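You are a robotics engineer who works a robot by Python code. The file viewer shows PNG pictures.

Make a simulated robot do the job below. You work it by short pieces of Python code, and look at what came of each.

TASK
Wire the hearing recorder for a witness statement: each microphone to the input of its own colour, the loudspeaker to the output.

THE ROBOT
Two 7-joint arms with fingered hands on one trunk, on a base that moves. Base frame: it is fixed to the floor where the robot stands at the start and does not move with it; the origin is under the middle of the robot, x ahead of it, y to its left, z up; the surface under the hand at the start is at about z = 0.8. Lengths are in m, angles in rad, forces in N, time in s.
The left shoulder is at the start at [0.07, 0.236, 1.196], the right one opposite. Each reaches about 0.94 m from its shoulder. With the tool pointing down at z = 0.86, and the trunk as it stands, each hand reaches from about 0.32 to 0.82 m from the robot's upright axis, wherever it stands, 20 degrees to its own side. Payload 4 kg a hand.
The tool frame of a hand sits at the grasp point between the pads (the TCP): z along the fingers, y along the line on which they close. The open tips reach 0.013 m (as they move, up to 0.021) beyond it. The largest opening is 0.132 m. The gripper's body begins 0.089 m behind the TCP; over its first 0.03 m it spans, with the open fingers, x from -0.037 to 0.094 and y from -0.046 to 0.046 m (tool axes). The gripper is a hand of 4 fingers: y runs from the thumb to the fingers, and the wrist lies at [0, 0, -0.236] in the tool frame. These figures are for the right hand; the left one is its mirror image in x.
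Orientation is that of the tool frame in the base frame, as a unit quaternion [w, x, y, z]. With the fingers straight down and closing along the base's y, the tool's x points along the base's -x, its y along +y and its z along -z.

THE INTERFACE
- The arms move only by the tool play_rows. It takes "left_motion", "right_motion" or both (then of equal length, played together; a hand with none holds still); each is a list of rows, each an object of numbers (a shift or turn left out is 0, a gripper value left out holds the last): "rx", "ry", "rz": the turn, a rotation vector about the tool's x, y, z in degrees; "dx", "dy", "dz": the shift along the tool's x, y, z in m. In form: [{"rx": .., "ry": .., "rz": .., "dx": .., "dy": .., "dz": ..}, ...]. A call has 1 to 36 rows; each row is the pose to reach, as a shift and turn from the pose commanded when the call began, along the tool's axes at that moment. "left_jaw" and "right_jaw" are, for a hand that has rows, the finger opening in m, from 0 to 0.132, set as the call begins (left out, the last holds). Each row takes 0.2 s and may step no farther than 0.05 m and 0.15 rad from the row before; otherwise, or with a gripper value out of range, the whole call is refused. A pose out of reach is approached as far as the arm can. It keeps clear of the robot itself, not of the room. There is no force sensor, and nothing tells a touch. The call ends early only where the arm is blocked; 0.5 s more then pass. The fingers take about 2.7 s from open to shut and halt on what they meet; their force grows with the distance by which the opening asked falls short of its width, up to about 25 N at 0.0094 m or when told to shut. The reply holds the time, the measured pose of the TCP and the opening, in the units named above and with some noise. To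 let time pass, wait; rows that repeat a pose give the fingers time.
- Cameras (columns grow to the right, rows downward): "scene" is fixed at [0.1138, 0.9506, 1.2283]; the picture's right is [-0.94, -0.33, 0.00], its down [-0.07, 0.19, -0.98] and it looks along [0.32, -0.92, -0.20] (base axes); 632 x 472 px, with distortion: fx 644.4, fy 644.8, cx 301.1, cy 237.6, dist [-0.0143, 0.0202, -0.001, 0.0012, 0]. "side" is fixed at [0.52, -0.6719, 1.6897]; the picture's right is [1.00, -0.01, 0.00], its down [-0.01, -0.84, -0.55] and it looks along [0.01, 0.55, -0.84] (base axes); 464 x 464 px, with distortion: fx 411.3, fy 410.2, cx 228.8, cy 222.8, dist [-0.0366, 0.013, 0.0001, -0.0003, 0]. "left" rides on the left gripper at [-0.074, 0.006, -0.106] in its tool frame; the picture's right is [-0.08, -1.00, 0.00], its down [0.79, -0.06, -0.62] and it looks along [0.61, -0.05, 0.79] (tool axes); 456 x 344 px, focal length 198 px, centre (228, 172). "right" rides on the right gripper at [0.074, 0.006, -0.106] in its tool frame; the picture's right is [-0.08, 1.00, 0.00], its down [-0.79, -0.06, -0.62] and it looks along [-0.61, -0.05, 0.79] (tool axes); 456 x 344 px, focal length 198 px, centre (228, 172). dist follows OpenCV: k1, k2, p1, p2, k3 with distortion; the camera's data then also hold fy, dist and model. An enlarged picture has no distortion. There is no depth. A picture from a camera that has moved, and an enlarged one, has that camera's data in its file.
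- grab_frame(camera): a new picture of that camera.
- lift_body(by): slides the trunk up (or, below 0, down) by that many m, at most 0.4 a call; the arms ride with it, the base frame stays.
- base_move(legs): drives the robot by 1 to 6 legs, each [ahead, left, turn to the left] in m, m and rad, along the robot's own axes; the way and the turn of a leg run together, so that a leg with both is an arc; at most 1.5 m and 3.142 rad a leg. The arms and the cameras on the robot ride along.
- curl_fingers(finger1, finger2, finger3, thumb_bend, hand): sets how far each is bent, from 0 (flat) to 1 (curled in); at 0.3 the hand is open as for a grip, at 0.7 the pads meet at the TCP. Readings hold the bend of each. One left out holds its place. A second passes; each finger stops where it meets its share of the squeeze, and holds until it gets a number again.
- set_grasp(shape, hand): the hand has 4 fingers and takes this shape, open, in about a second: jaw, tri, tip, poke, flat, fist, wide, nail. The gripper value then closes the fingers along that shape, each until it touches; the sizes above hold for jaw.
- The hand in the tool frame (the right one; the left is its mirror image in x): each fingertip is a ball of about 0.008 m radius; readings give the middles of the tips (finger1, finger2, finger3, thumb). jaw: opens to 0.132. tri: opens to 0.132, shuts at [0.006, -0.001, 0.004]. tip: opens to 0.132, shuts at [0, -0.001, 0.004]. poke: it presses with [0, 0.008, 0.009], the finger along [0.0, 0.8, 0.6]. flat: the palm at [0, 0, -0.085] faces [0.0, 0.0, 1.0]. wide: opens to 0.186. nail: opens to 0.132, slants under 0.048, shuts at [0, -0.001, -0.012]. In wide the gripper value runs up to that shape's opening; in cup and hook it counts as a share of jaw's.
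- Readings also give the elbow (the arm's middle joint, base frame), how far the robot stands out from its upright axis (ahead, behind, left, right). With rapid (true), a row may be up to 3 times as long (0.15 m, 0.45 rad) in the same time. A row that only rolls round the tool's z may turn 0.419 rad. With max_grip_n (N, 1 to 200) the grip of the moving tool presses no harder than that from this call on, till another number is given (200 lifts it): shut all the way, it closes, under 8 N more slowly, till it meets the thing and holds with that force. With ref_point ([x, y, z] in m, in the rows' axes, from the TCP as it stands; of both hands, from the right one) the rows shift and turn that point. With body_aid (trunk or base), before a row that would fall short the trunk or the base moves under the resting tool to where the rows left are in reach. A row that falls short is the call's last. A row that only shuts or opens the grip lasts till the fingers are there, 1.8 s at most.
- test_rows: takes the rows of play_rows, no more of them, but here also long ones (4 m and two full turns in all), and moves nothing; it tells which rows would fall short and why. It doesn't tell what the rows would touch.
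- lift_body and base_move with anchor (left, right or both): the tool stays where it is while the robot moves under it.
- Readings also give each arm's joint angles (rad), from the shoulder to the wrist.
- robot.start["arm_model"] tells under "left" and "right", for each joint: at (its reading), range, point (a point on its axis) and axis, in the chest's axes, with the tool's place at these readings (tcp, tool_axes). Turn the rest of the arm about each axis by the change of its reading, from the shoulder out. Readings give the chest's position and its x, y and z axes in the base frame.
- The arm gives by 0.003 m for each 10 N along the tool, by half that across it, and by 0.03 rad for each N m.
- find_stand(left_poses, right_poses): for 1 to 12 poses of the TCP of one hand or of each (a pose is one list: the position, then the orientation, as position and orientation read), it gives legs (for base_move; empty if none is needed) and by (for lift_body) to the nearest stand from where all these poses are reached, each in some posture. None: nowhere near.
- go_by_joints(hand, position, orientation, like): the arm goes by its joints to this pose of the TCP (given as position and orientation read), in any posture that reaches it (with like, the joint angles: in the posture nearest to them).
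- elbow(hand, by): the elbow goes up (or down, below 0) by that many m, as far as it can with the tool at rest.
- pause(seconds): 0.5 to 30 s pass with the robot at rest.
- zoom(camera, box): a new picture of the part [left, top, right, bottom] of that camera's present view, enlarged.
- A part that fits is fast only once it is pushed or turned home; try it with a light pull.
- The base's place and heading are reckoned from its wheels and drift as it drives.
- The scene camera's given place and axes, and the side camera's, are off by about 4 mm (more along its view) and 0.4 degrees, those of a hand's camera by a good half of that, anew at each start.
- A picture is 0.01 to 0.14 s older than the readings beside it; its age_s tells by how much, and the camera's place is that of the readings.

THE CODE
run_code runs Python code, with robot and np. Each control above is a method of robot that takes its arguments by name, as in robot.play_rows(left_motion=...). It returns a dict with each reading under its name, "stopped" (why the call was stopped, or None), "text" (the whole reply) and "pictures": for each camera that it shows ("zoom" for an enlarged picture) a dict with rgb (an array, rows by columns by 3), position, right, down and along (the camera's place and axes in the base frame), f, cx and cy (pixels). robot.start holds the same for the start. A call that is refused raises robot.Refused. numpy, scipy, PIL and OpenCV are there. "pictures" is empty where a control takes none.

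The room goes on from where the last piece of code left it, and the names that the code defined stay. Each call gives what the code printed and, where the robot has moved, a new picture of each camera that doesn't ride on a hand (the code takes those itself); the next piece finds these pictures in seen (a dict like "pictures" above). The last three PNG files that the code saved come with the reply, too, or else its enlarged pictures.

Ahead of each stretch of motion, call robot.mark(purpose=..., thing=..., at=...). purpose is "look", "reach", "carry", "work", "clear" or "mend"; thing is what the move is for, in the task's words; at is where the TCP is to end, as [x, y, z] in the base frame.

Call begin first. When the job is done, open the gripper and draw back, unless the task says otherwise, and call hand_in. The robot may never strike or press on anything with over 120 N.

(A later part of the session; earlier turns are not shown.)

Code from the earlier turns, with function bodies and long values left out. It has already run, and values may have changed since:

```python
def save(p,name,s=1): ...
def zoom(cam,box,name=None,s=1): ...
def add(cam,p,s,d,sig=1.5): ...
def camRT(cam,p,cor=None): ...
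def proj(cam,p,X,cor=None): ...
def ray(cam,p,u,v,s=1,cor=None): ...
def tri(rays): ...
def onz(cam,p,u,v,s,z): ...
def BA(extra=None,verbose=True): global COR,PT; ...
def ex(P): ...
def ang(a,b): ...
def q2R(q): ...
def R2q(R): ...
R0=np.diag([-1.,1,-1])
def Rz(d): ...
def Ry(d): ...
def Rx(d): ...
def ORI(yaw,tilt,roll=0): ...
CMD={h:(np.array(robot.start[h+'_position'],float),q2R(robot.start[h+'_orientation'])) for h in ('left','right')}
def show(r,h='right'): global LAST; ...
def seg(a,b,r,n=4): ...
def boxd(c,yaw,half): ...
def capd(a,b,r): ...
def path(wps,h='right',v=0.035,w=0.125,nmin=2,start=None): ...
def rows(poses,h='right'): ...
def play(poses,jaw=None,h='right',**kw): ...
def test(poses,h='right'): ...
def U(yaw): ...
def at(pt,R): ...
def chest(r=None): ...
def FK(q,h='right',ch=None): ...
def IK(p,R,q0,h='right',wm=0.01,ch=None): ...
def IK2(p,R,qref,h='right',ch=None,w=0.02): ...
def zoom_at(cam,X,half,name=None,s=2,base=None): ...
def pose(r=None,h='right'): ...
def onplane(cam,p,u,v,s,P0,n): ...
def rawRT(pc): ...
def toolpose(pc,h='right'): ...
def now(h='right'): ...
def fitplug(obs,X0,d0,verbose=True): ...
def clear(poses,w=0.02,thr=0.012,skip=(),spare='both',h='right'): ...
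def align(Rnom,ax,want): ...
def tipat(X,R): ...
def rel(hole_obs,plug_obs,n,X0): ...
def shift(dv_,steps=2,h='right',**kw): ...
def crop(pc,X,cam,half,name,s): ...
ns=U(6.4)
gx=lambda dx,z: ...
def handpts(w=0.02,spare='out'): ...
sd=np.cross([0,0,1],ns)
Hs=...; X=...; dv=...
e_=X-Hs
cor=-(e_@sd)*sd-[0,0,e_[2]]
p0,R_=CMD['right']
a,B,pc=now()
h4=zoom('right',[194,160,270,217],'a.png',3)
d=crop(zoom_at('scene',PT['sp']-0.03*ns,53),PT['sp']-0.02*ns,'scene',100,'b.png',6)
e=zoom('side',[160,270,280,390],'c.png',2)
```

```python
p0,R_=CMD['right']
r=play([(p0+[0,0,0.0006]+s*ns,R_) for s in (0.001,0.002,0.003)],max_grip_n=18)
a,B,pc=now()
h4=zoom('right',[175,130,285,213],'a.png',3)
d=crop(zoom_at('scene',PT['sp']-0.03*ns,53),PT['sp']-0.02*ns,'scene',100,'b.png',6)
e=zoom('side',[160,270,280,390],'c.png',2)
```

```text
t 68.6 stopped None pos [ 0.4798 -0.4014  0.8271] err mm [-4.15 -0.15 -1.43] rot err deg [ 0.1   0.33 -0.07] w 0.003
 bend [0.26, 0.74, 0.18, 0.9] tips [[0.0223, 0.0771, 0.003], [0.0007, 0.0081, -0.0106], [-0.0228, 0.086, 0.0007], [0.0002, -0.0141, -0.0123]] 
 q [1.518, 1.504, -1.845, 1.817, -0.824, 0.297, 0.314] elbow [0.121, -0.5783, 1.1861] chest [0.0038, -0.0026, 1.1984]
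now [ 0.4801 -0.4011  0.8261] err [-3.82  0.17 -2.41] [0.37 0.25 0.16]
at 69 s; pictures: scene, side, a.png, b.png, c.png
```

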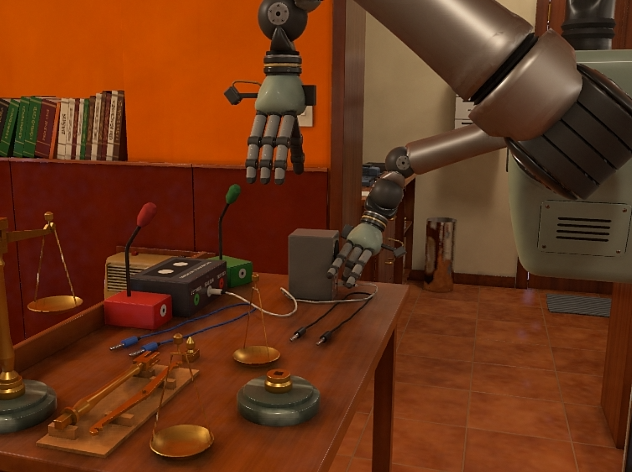

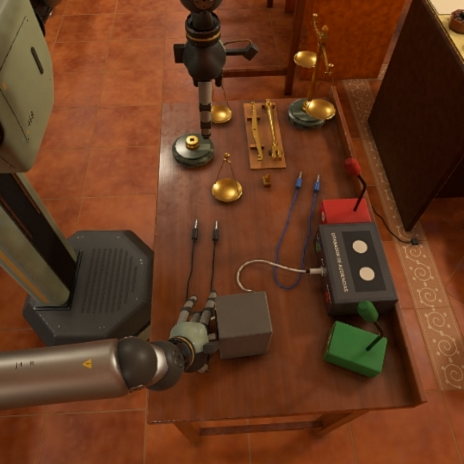

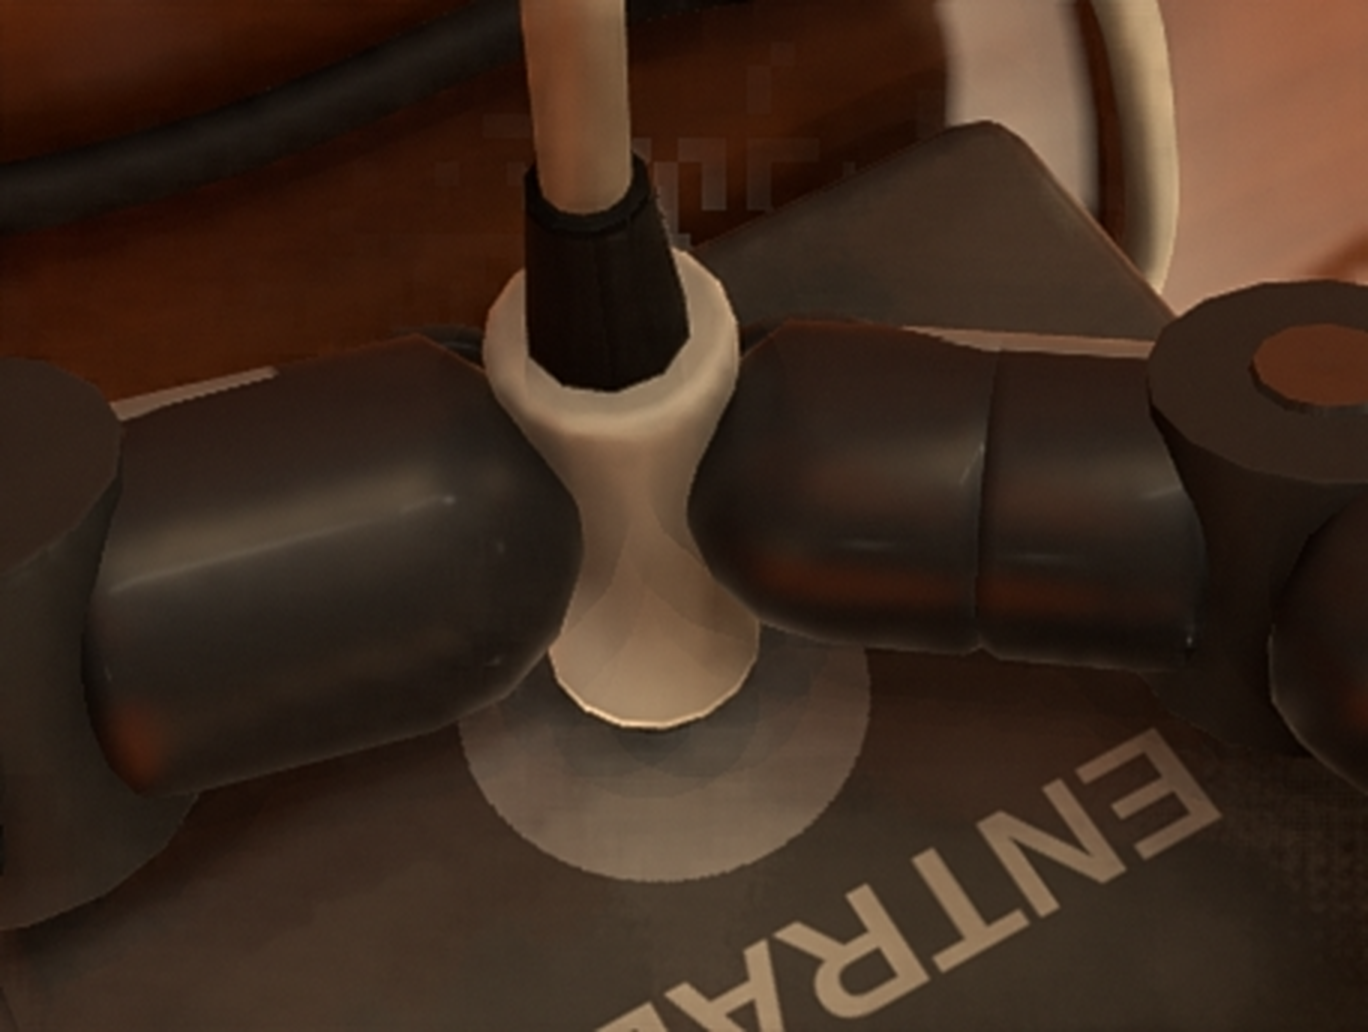

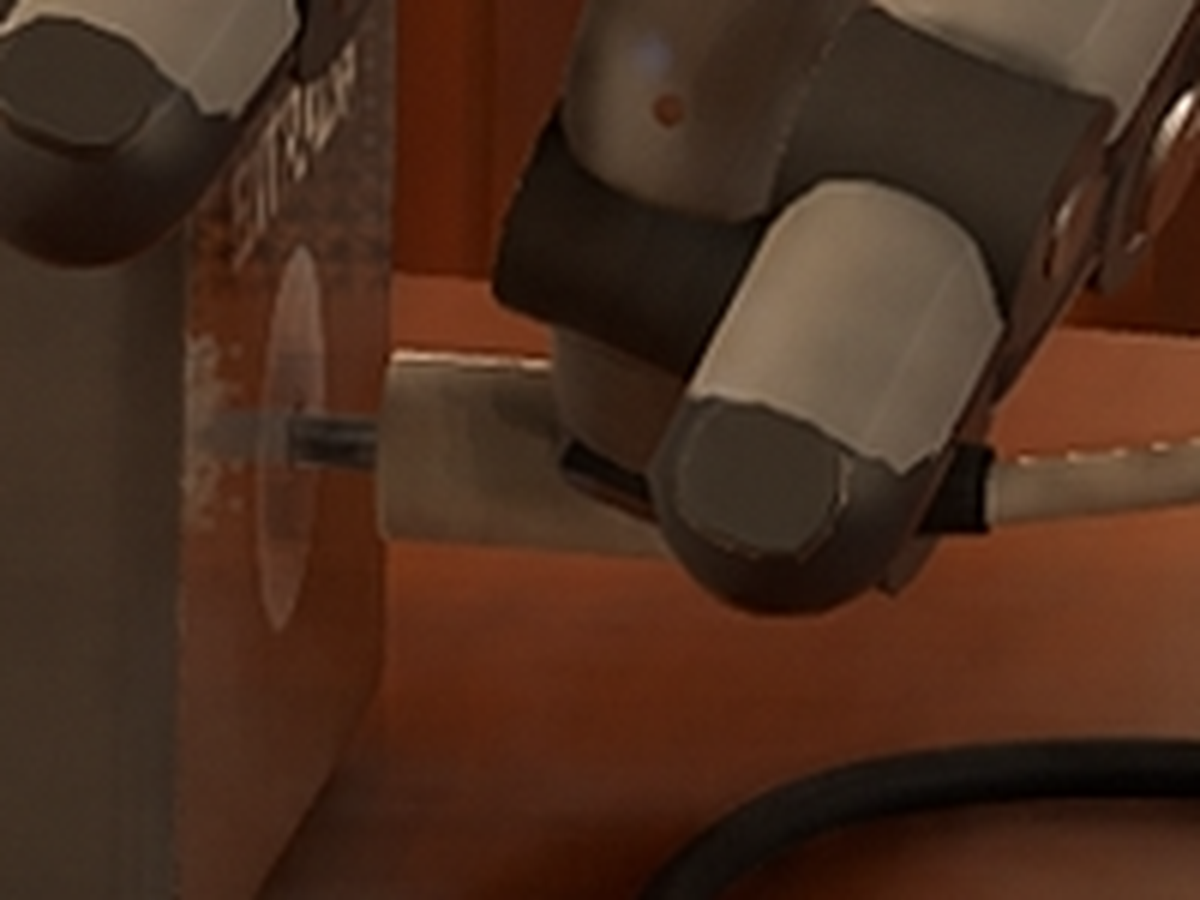

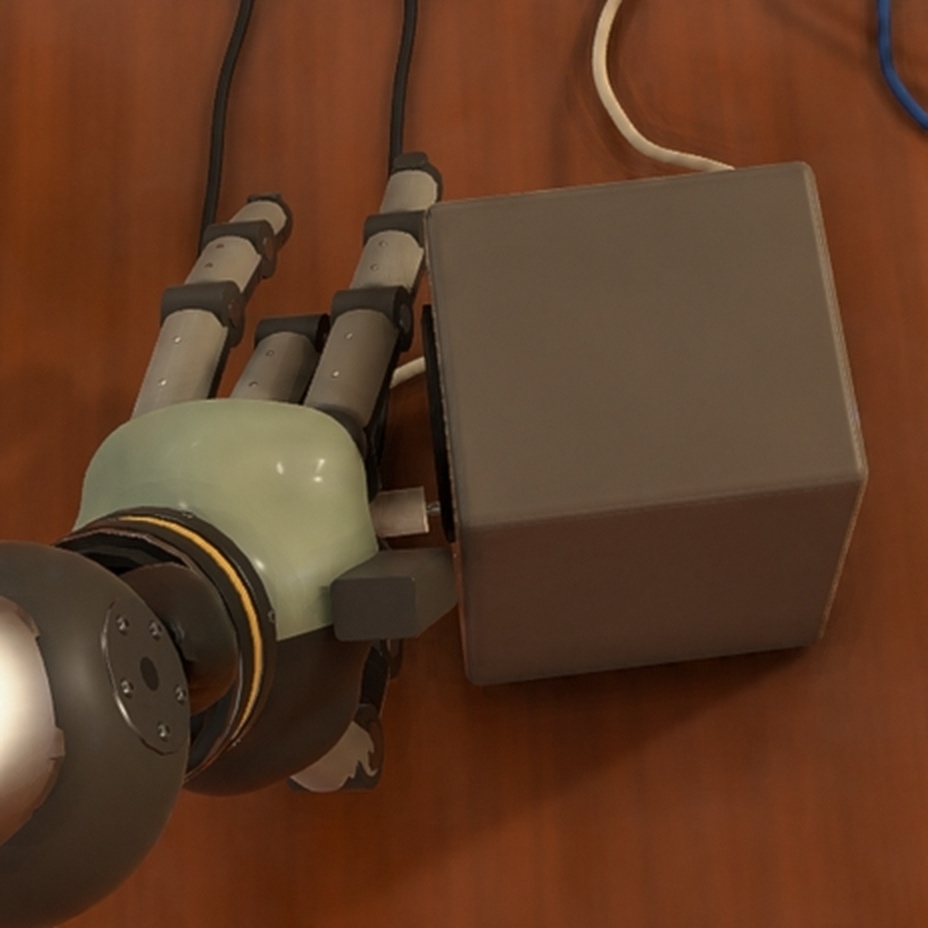

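```python
PIN=np.array([0,-0.0025,-0.0118])
gp=Hs-(0.0059+0.0185)*ns+[0,0,0.0000]
R2=ORI(6.4,32,15)
p0,R_=CMD['right']
r=play([(p0-0.002*ns,R_),(p0-0.0035*ns,R_)])
p0,R_=CMD['right']
P=[(p0,R_)]*2+path([at(gp,R2)],w=0.08)
print(clear(P[2:]+[at(gp+0.006*ns,R2)],0.016,0.008))
r=play(P,jaw=0.020)
a,B,pc=now()
h4=zoom('right',[175,130,285,213],'a.png',3)
d=crop(zoom_at('scene',PT['sp']-0.03*ns,53),PT['sp']-0.02*ns,'scene',100,'b.png',6)
```

```text
t 69.5 stopped None pos [ 0.48   -0.402   0.8284] err mm [-0.47 -0.36 -0.13] rot err deg [0.09 0.15 0.13] w 0.0027
 bend [0.26, 0.74, 0.17, 0.9] tips [[0.0229, 0.0781, 0.0044], [0.0007, 0.0081, -0.0106], [-0.0232, 0.0871, 0.0001], [0.0001, -0.014, -0.0117]] 
 q [1.518, 1.51, -1.843, 1.82, -0.824, 0.298, 0.309] elbow [0.1216, -0.5809, 1.1877] chest [0.0046, -0.0026, 1.1984]
{('f3', 'spk'): (0.0012, 0), ('f3', 'disc'): (0.0039, 0), ('box', 'spk'): (0.0006, 0), ('box', 'disc'): (0.0047, 0)}
t 72.3 stopped None pos [ 0.4828 -0.4004  0.8225] err mm [-0.73 -0.24 -0.26] rot err deg [-0.03  0.02 -0.16] w 0.0207
 bend [0.02, 0.69, 0.0, 0.53] tips [[0.0229, 0.1008, -0.0109], [0.001, 0.0178, -0.0111], [-0.023, 0.1027, -0.0117], [0.0001, -0.0196, -0.0127]] 
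 q [1.454, 1.623, -1.876, 2.063, -0.579, -0.103, 0.278] elbow [0.0791, -0.5864, 1.1883] chest [0.0042, -0.0023, 1.1984]
now [ 0.483  -0.4008  0.8234] err [-0.54 -0.68  0.64] [-0.04 -0.05 -0.01]
at 72 s; pictures: scene, side, a.png, b.png
```

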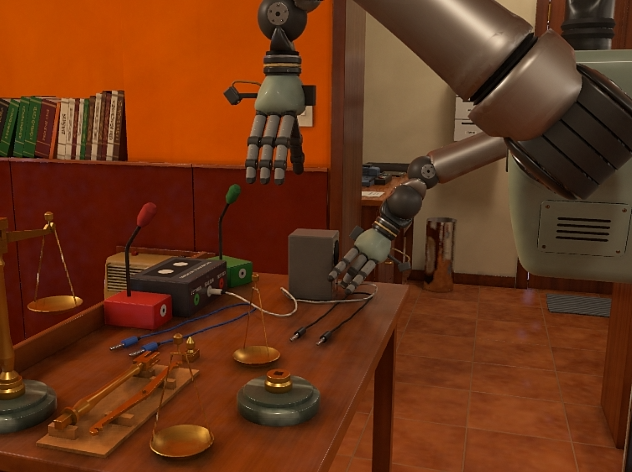

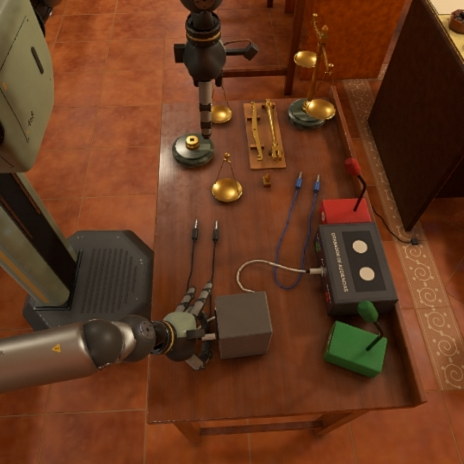

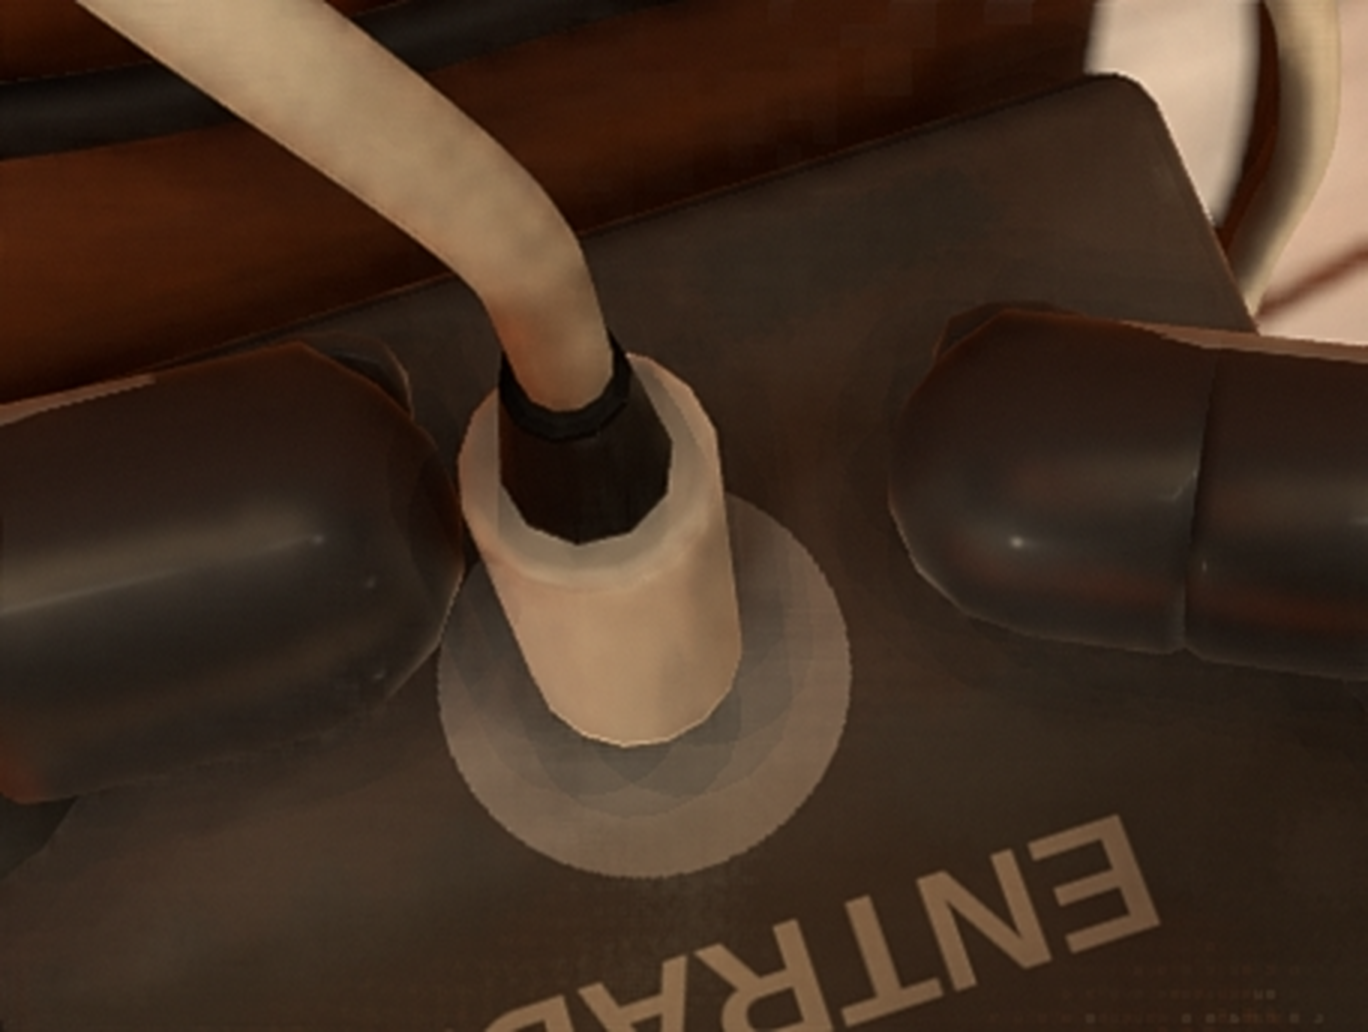

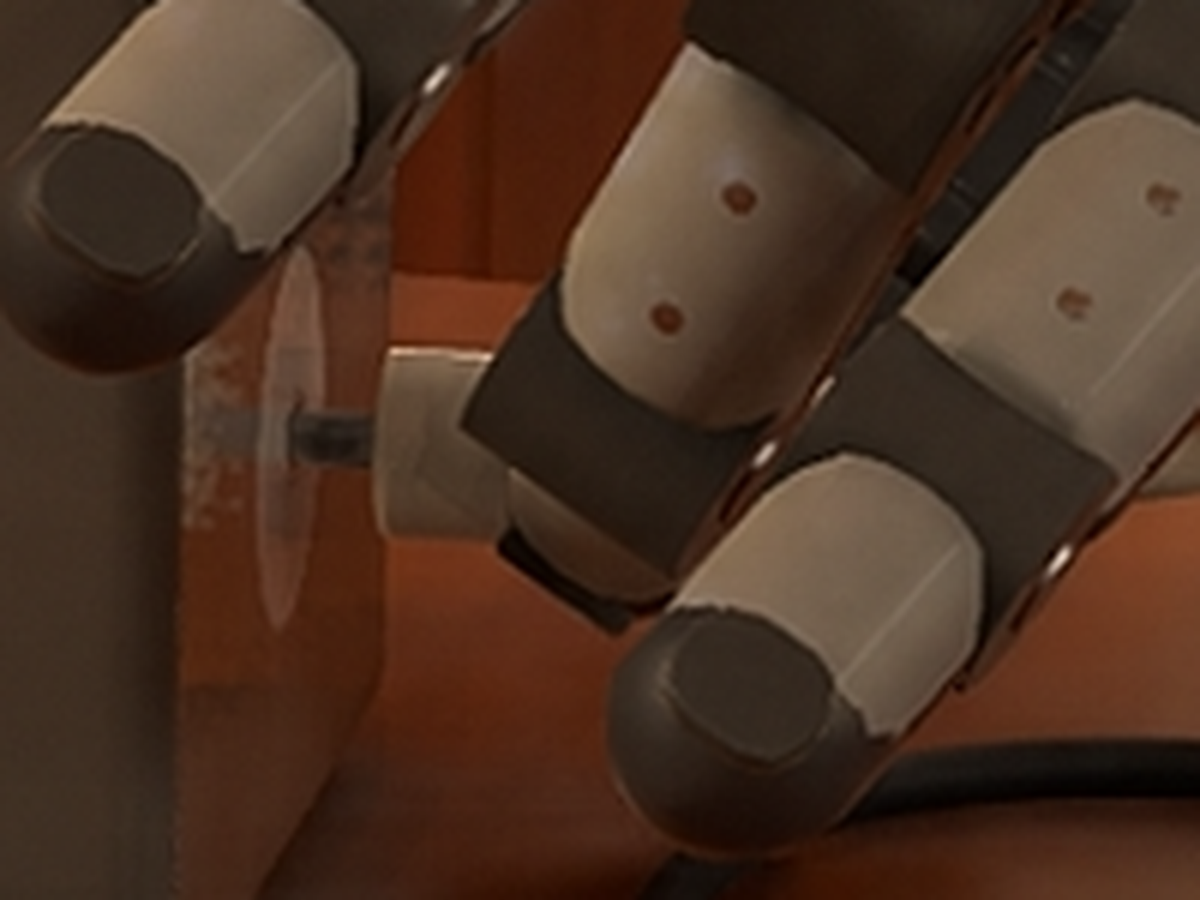

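```python
dH=np.array([645,683])-proj('right',h4,Hs)*3
print(dH,proj('right',h4,Hs-0.0245*ns)*3+dH, proj('right',h4,Hs-0.034*ns)*3+dH)
p0,R_=CMD['right']; p1=p0-0.0015*R_[:,1]
r=play([(p1,R_)]*5,jaw=0.0,max_grip_n=25)
r=play([(p1+s*ns,R_) for s in (0.002,0.004,0.006,0.008,0.0095)])
a,B,pc=now()
h4=zoom('right',[175,130,285,213],'a.png',3)
d=crop(zoom_at('scene',PT['sp']-0.03*ns,53),PT['sp']-0.02*ns,'scene',100,'b.png',6)
e=zoom('side',[160,270,280,390],'c.png',2)
```

```text
[-0.4205 31.7331] [608.7843 539.0604] [590.7408 467.3463]
t 73.8 stopped None pos [ 0.484  -0.4013  0.8207] err mm [ 0.31  0.3  -1.68] rot err deg [-0.03  0.13 -0.14] w 0.0062
 bend [0.13, 0.75, 0.1, 0.9] tips [[0.0233, 0.0905, -0.0027], [0.0004, 0.0094, -0.0124], [-0.0231, 0.0936, -0.0048], [0.0002, -0.0127, -0.0137]] 
 q [1.452, 1.62, -1.876, 2.056, -0.576, -0.098, 0.274] elbow [0.083, -0.5839, 1.1896] chest [0.0044, -0.0025, 1.1984]
t 75.2 stopped None pos [ 0.4893 -0.4011  0.8204] err mm [-3.83 -0.56 -1.98] rot err deg [ 0.03  0.27 -0.35] w 0.0062
 bend [0.17, 0.75, 0.23, 0.91] tips [[0.023, 0.0849, 0.0005], [0.0004, 0.0094, -0.0124], [-0.0228, 0.0808, 0.0036], [0.0002, -0.0127, -0.0137]] 
 q [1.452, 1.599, -1.873, 2.04, -0.581, -0.096, 0.286] elbow [0.0879, -0.581, 1.1884] chest [0.0014, -0.003, 1.2012]
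now [ 0.4896 -0.4012  0.8206] err [-3.51 -0.63 -1.76] [ 0.1   0.17 -0.09]
at 75 s; pictures: scene, side, a.png, b.png, c.png
```

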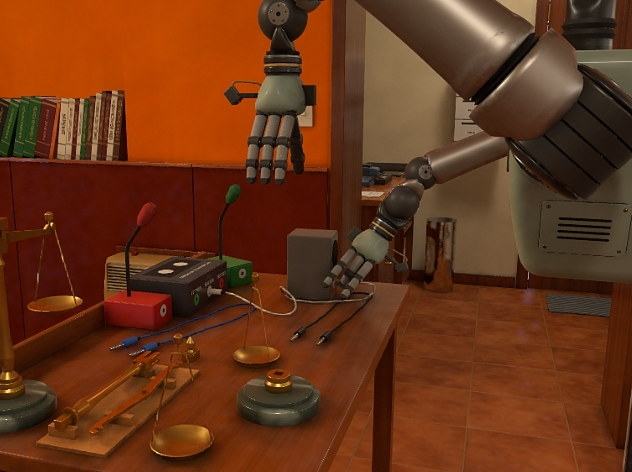

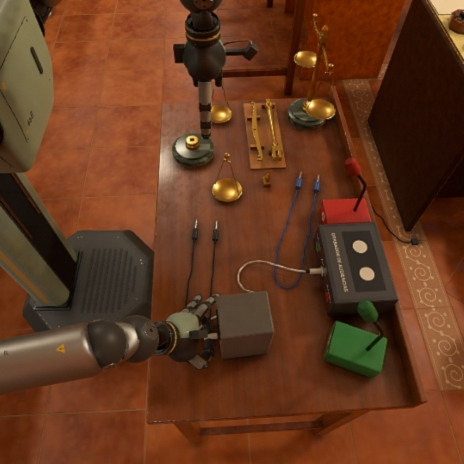

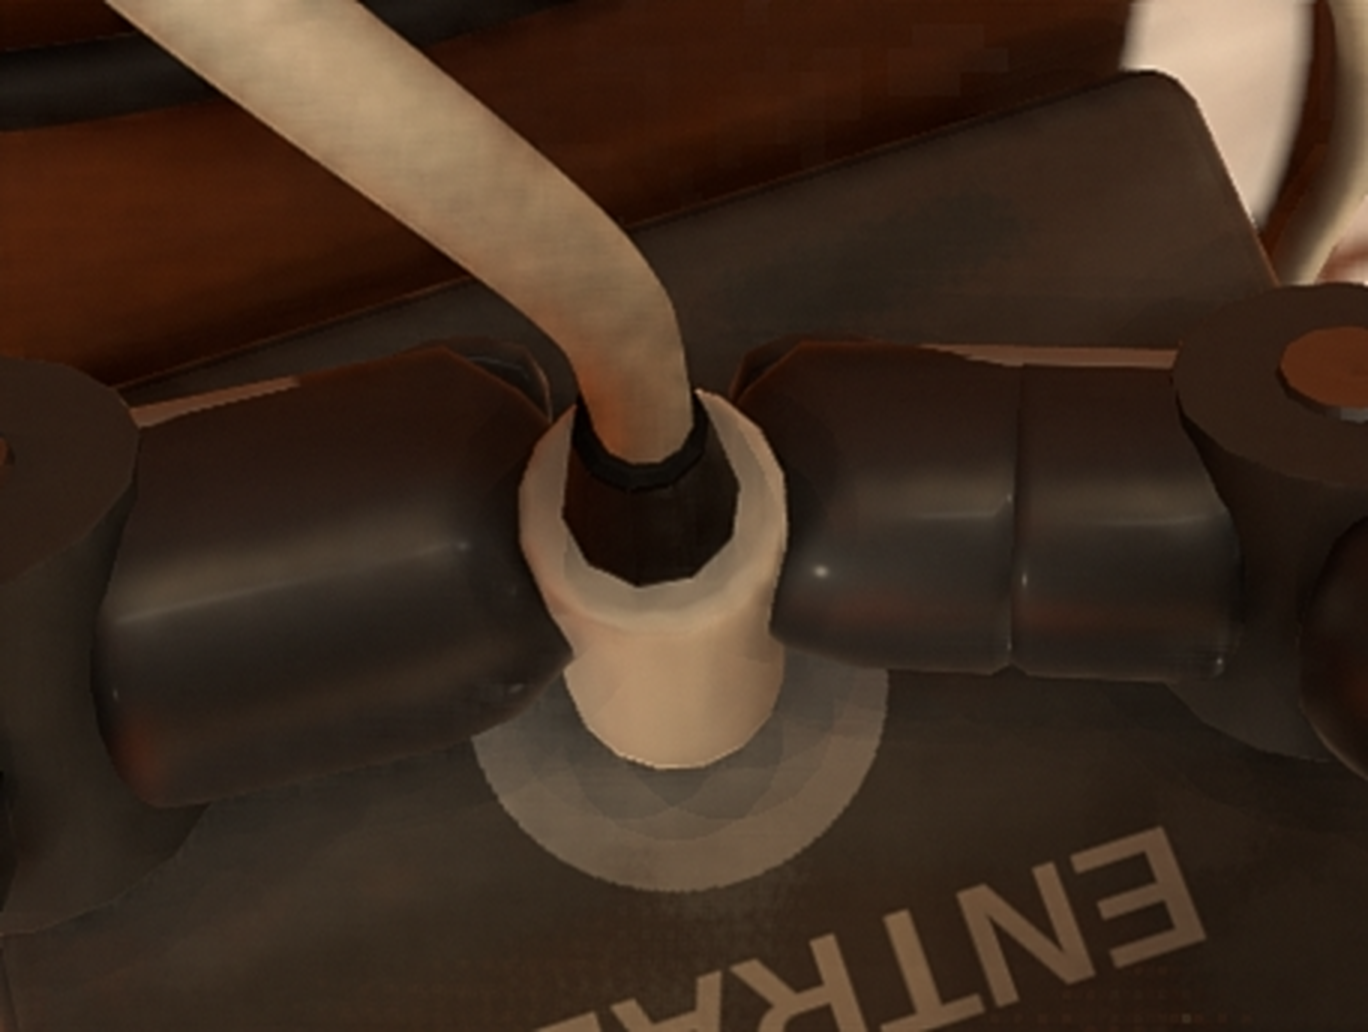

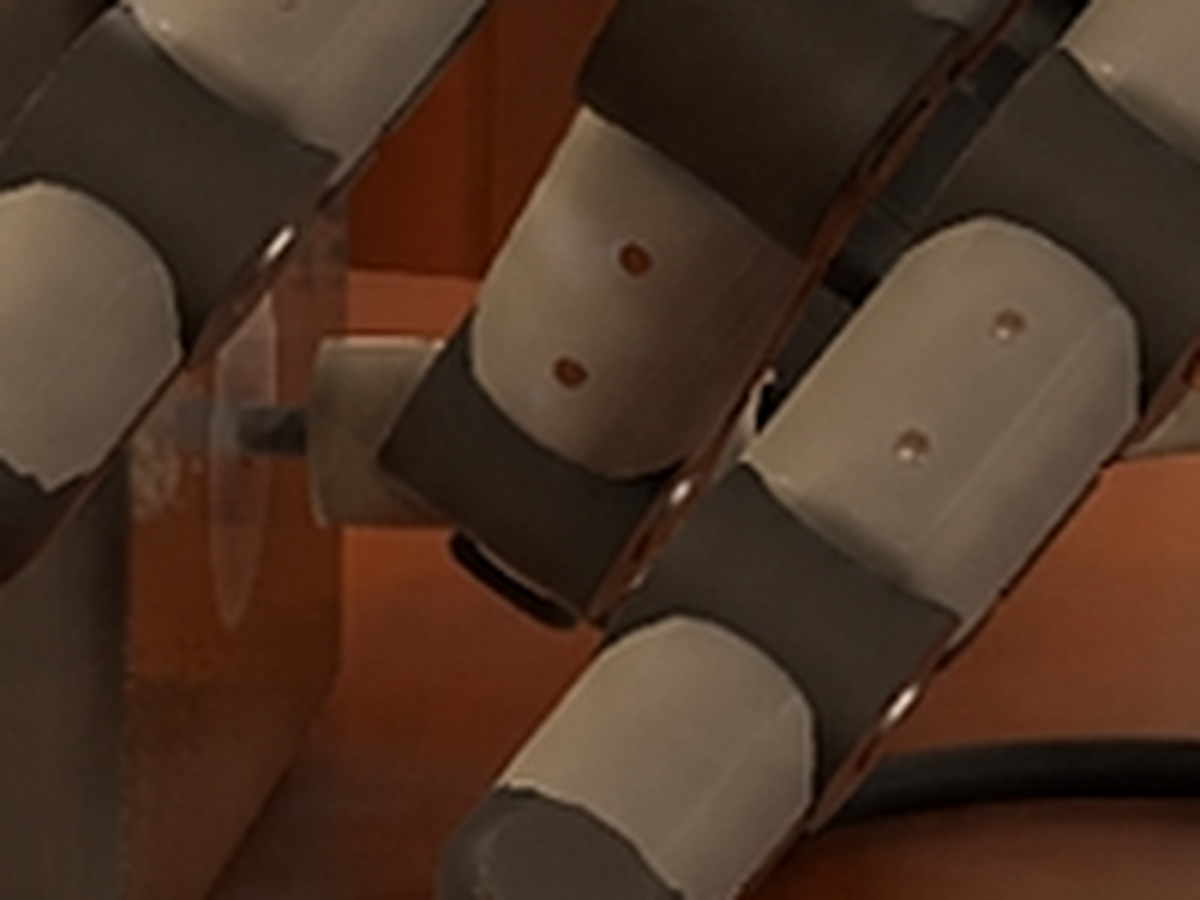

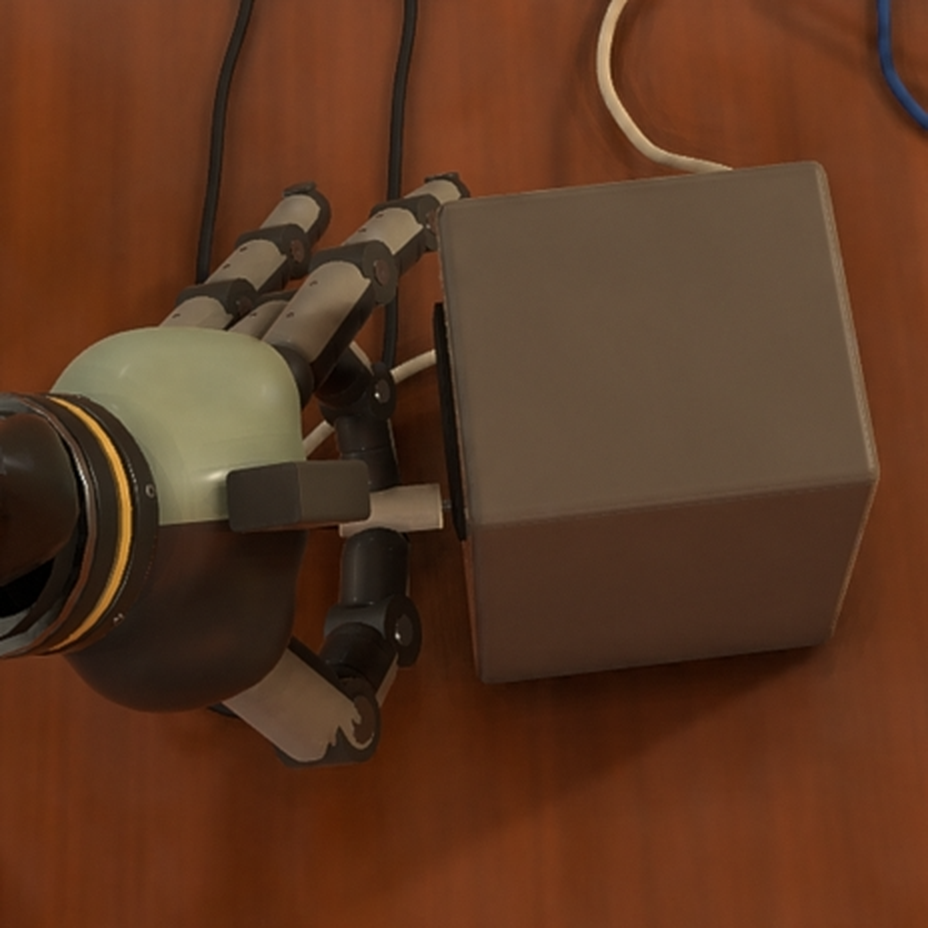

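```python
RL=Rz(27)@Rx(-55)@R0
tipL=np.array([0.558,-0.392,0.9555]); offL=np.array([0,0.0742,0.005])
def Lp(dz): return (tipL+[0,0,dz]-RL@offL,RL)
PL=path([((0.545,-0.30,1.115),Rz(20)@Rx(-40)@R0),Lp(0.035),Lp(0.004)],h='left')
print(len(PL)); test(PL+[Lp(-0.008)],'left')
print(np.array([p+R@offL for p,R in PL]).round(3))
print(LAST['left_position'],CMD['left'][0])
```

```text
15
every row is in reach
left fingertips at the last pose, as now bent (base frame): [[0.578, -0.38, 0.95], [0.557, -0.391, 0.95], [0.537, -0.401, 0.95], [0.596, -0.466, 1.074]]
[[ 0.486  0.034  1.113]
 [ 0.49  -0.001  1.106]
 [ 0.494 -0.035  1.099]
 [ 0.498 -0.07   1.093]
 [ 0.503 -0.105  1.087]
 [ 0.508 -0.14   1.081]
 [ 0.514 -0.175  1.075]
 [ 0.519 -0.21   1.07 ]
 [ 0.526 -0.244  1.064]
 [ 0.533 -0.281  1.057]
 [ 0.542 -0.324  1.042]
 [ 0.551 -0.363  1.023]
 [ 0.557 -0.388  1.002]
 [ 0.558 -0.392  0.978]
 [ 0.558 -0.392  0.96 ]]
[0.4847, -0.0222, 1.1215] [ 0.4844 -0.0227  1.121 ]
at 75 s; pictures: scene, side
```

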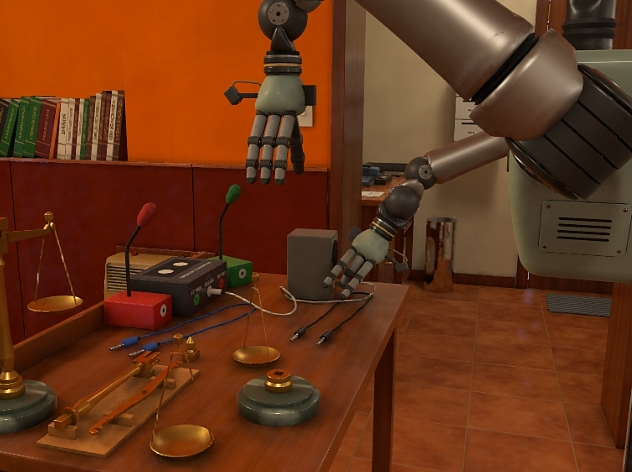

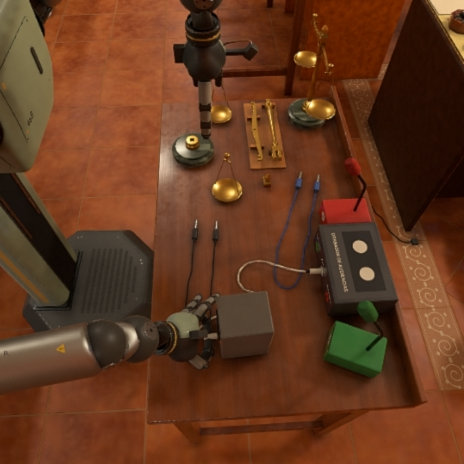

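```python
def play2(PL,PR,**kw):
    n_=max(len(PL),len(PR)); PL=PL+[PL[-1]]*(n_-len(PL)); PR=PR+[PR[-1]]*(n_-len(PR))
    r=robot.play_rows(left_motion=rows(PL,'left'),right_motion=rows(PR,'right'),**kw)
    CMD['left']=(np.array(PL[-1][0]),PL[-1][1]); CMD['right']=(np.array(PR[-1][0]),PR[-1][1]); show(r,'left'); show(r,'right'); return r
p0,R_=CMD['right']; up=np.cross(ns,R_[:,1]); print(up)
p1=p0-0.003*ns-0.0007*R_[:,1]-0.001*up
robot.mark(purpose='reach',thing='loudspeaker (to hold it still)',at=Lp(-0.006)[0].round(3).tolist())
r=play2(PL+[Lp(0.0),Lp(-0.0035),Lp(-0.007)],[((p0+p1)/2,R_),(p1,R_)])
a,B,pc=now()
h4=zoom('right',[175,130,285,213],'a.png',3)
d=zoom_at('scene',[0.53,-0.4,0.90],70,'b.png',2)
```

```text
[ 0.0289 -0.2572  0.9659]
t 79.2 stopped None pos [ 0.5746 -0.4243  1.0178] err mm [-0.86  1.97  5.65] rot err deg [ 0.2   0.39 -0.06] w 0.1316
 bend [0.31, 0.31, 0.31, 0.3] tips [[-0.023, 0.0707, 0.007], [-0.0001, 0.0724, 0.0068], [0.0232, 0.072, 0.0057], [0.0, -0.0757, 0.0038]] 
 q [1.705, -0.393, -1.768, 1.0, -0.525, -0.094, -1.199] elbow [0.3763, 0.0738, 1.2302] chest [0.0018, -0.0021, 1.1999]
t 79.2 stopped None pos [ 0.4888 -0.4024  0.8215] err mm [-1.39 -1.11  0.27] rot err deg [ 0.05  0.   -0.02] w 0.0055
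 bend [0.17, 0.75, 0.23, 0.91] tips [[0.0227, 0.0854, 0.0012], [0.0004, 0.0094, -0.0124], [-0.0228, 0.0808, 0.0036], [0.0001, -0.0125, -0.0133]] 
 q [1.45, 1.602, -1.873, 2.04, -0.578, -0.094, 0.279] elbow [0.0873, -0.5851, 1.1851] chest [0.0018, -0.0021, 1.1999]
now [ 0.4889 -0.4005  0.8203] err [-1.32  0.78 -0.89] [ 0.06 -0.05  0.01]
at 79 s; pictures: scene, side, a.png, b.png
```

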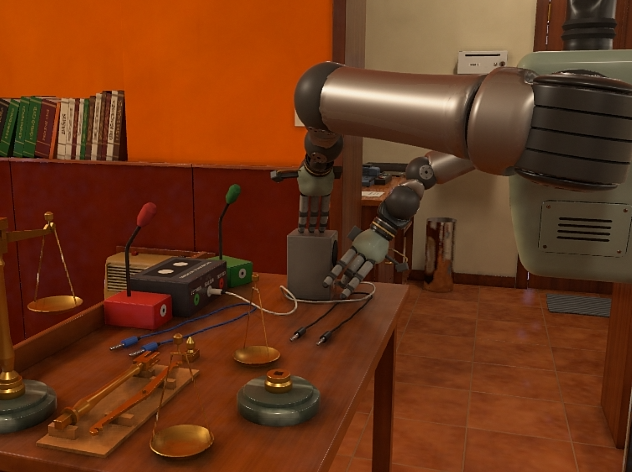

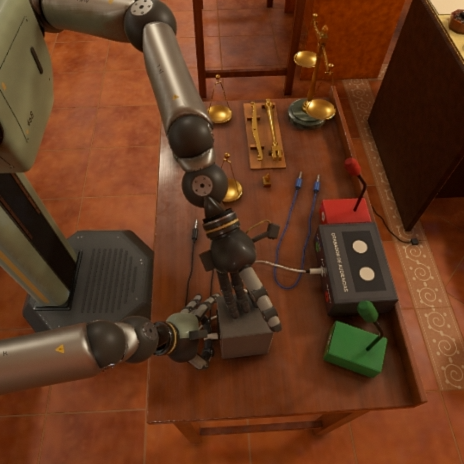

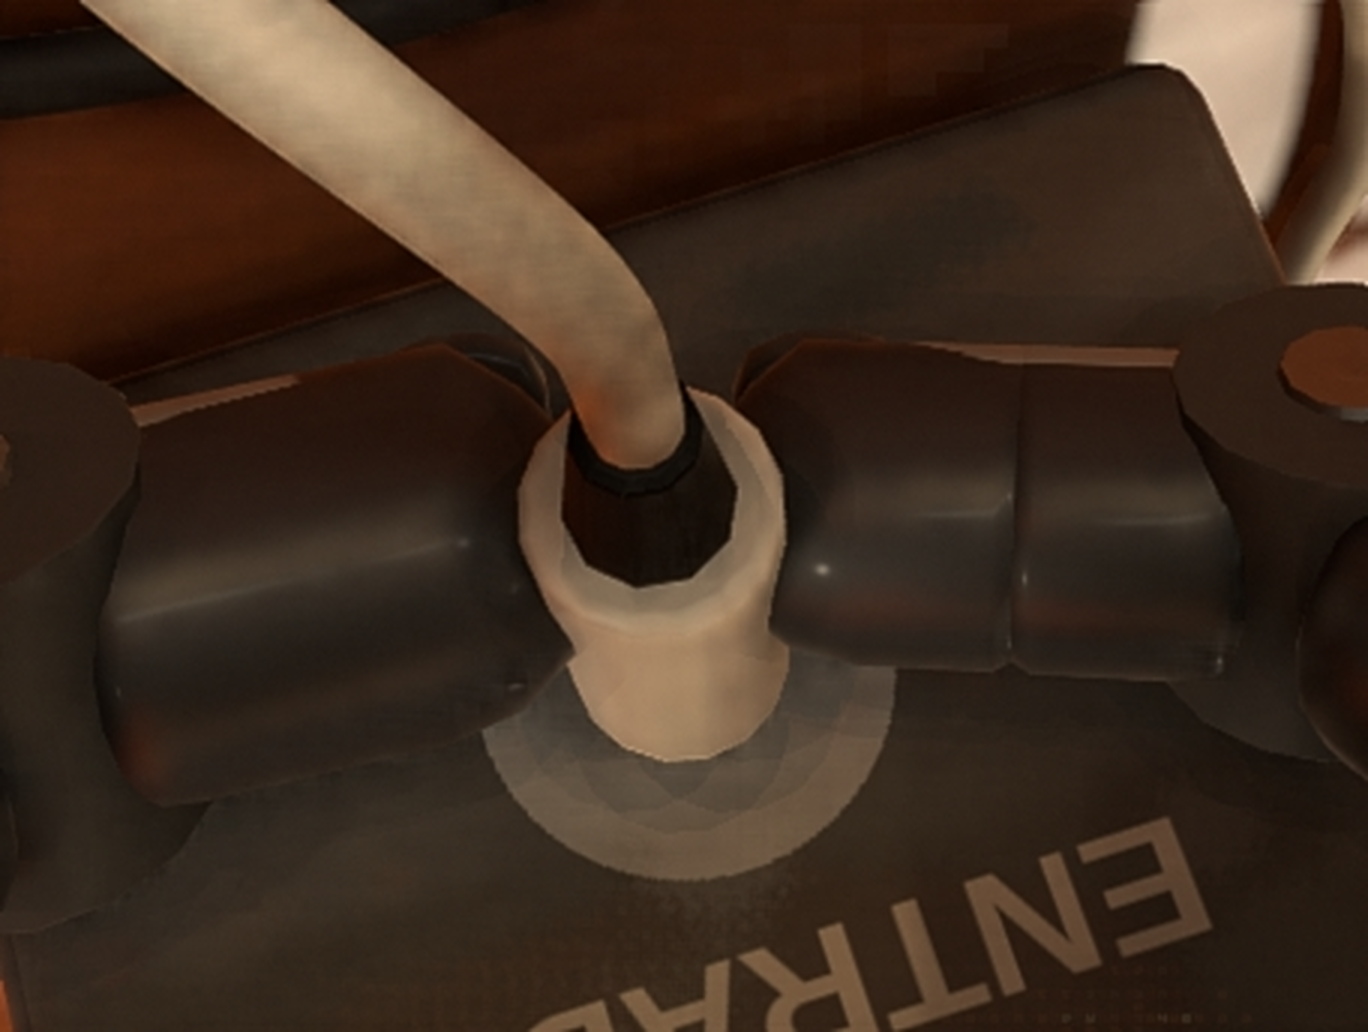

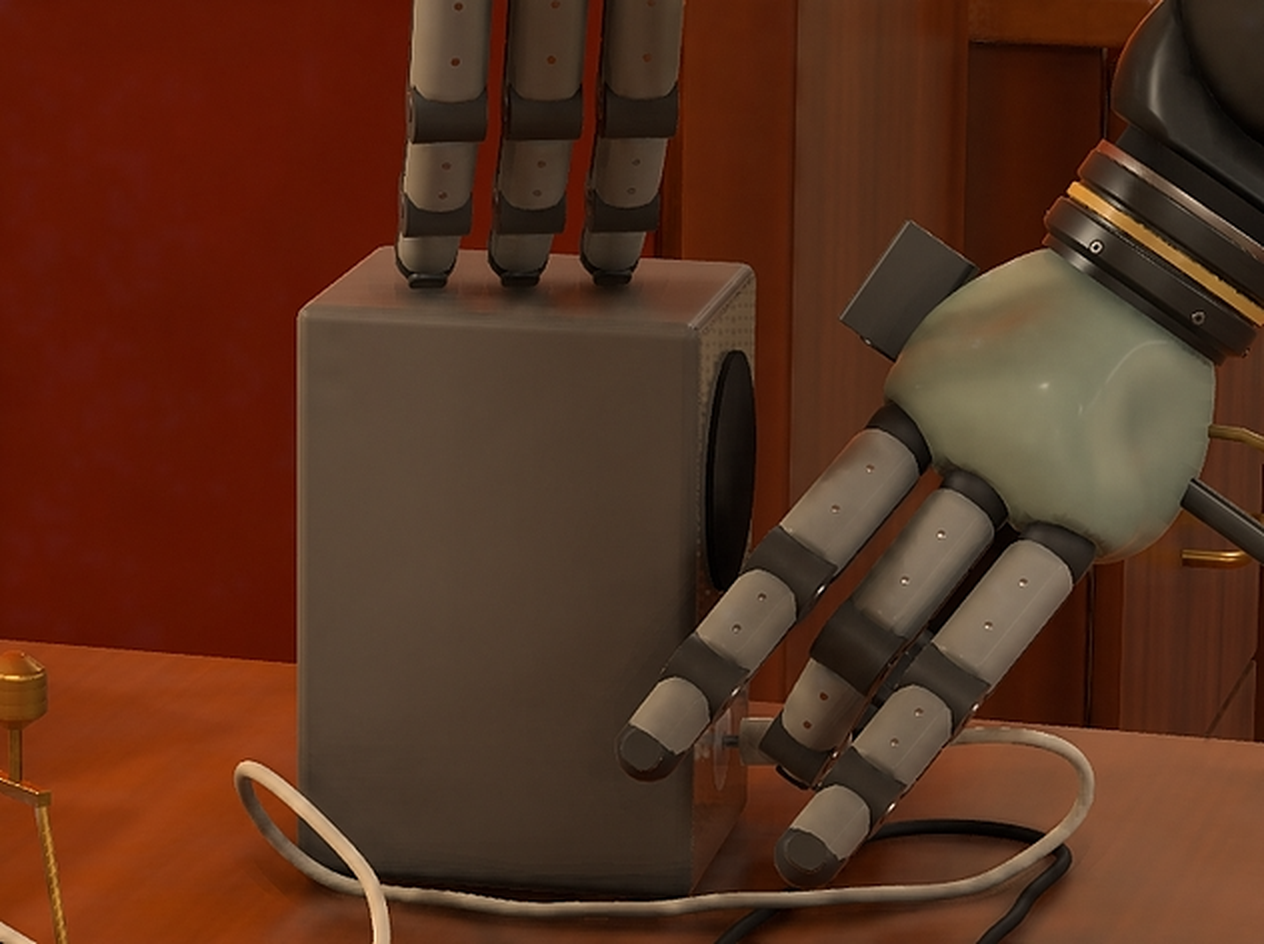

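```python
robot.mark(purpose='work',thing='white plug into the loudspeaker',at=(CMD['right'][0]+0.009*ns).round(3).tolist())
p0,R_=CMD['right']; p1=p0-0.0004*R_[:,1]-0.0017*up
r=play([(p1+s*ns,R_) for s in (0.0005,0.0025,0.0045,0.0065,0.008,0.0095)])
a,B,pc=now()
h4=zoom('right',[175,130,285,213],'a.png',3)
d=crop(zoom_at('scene',PT['sp']-0.03*ns,53),PT['sp']-0.02*ns,'scene',100,'b.png',6)
```

```text
t 80.7 stopped None pos [ 0.4946 -0.401   0.8192] err mm [-5.03 -0.83 -0.28] rot err deg [-0.03  0.13 -0.14] w 0.0067
 bend [0.17, 0.75, 0.23, 0.91] tips [[0.0229, 0.0855, 0.0001], [0.0004, 0.0094, -0.0124], [-0.0228, 0.0808, 0.0036], [0.0001, -0.0123, -0.0147]] 
 q [1.445, 1.578, -1.869, 2.021, -0.574, -0.096, 0.288] elbow [0.0972, -0.5859, 1.1874] chest [0.0008, -0.0034, 1.2001]
now [ 0.4946 -0.4004  0.8187] err [-5.02 -0.25 -0.76] [ 0.08 -0.03 -0.1 ]
at 81 s; pictures: scene, side, a.png, b.png
```

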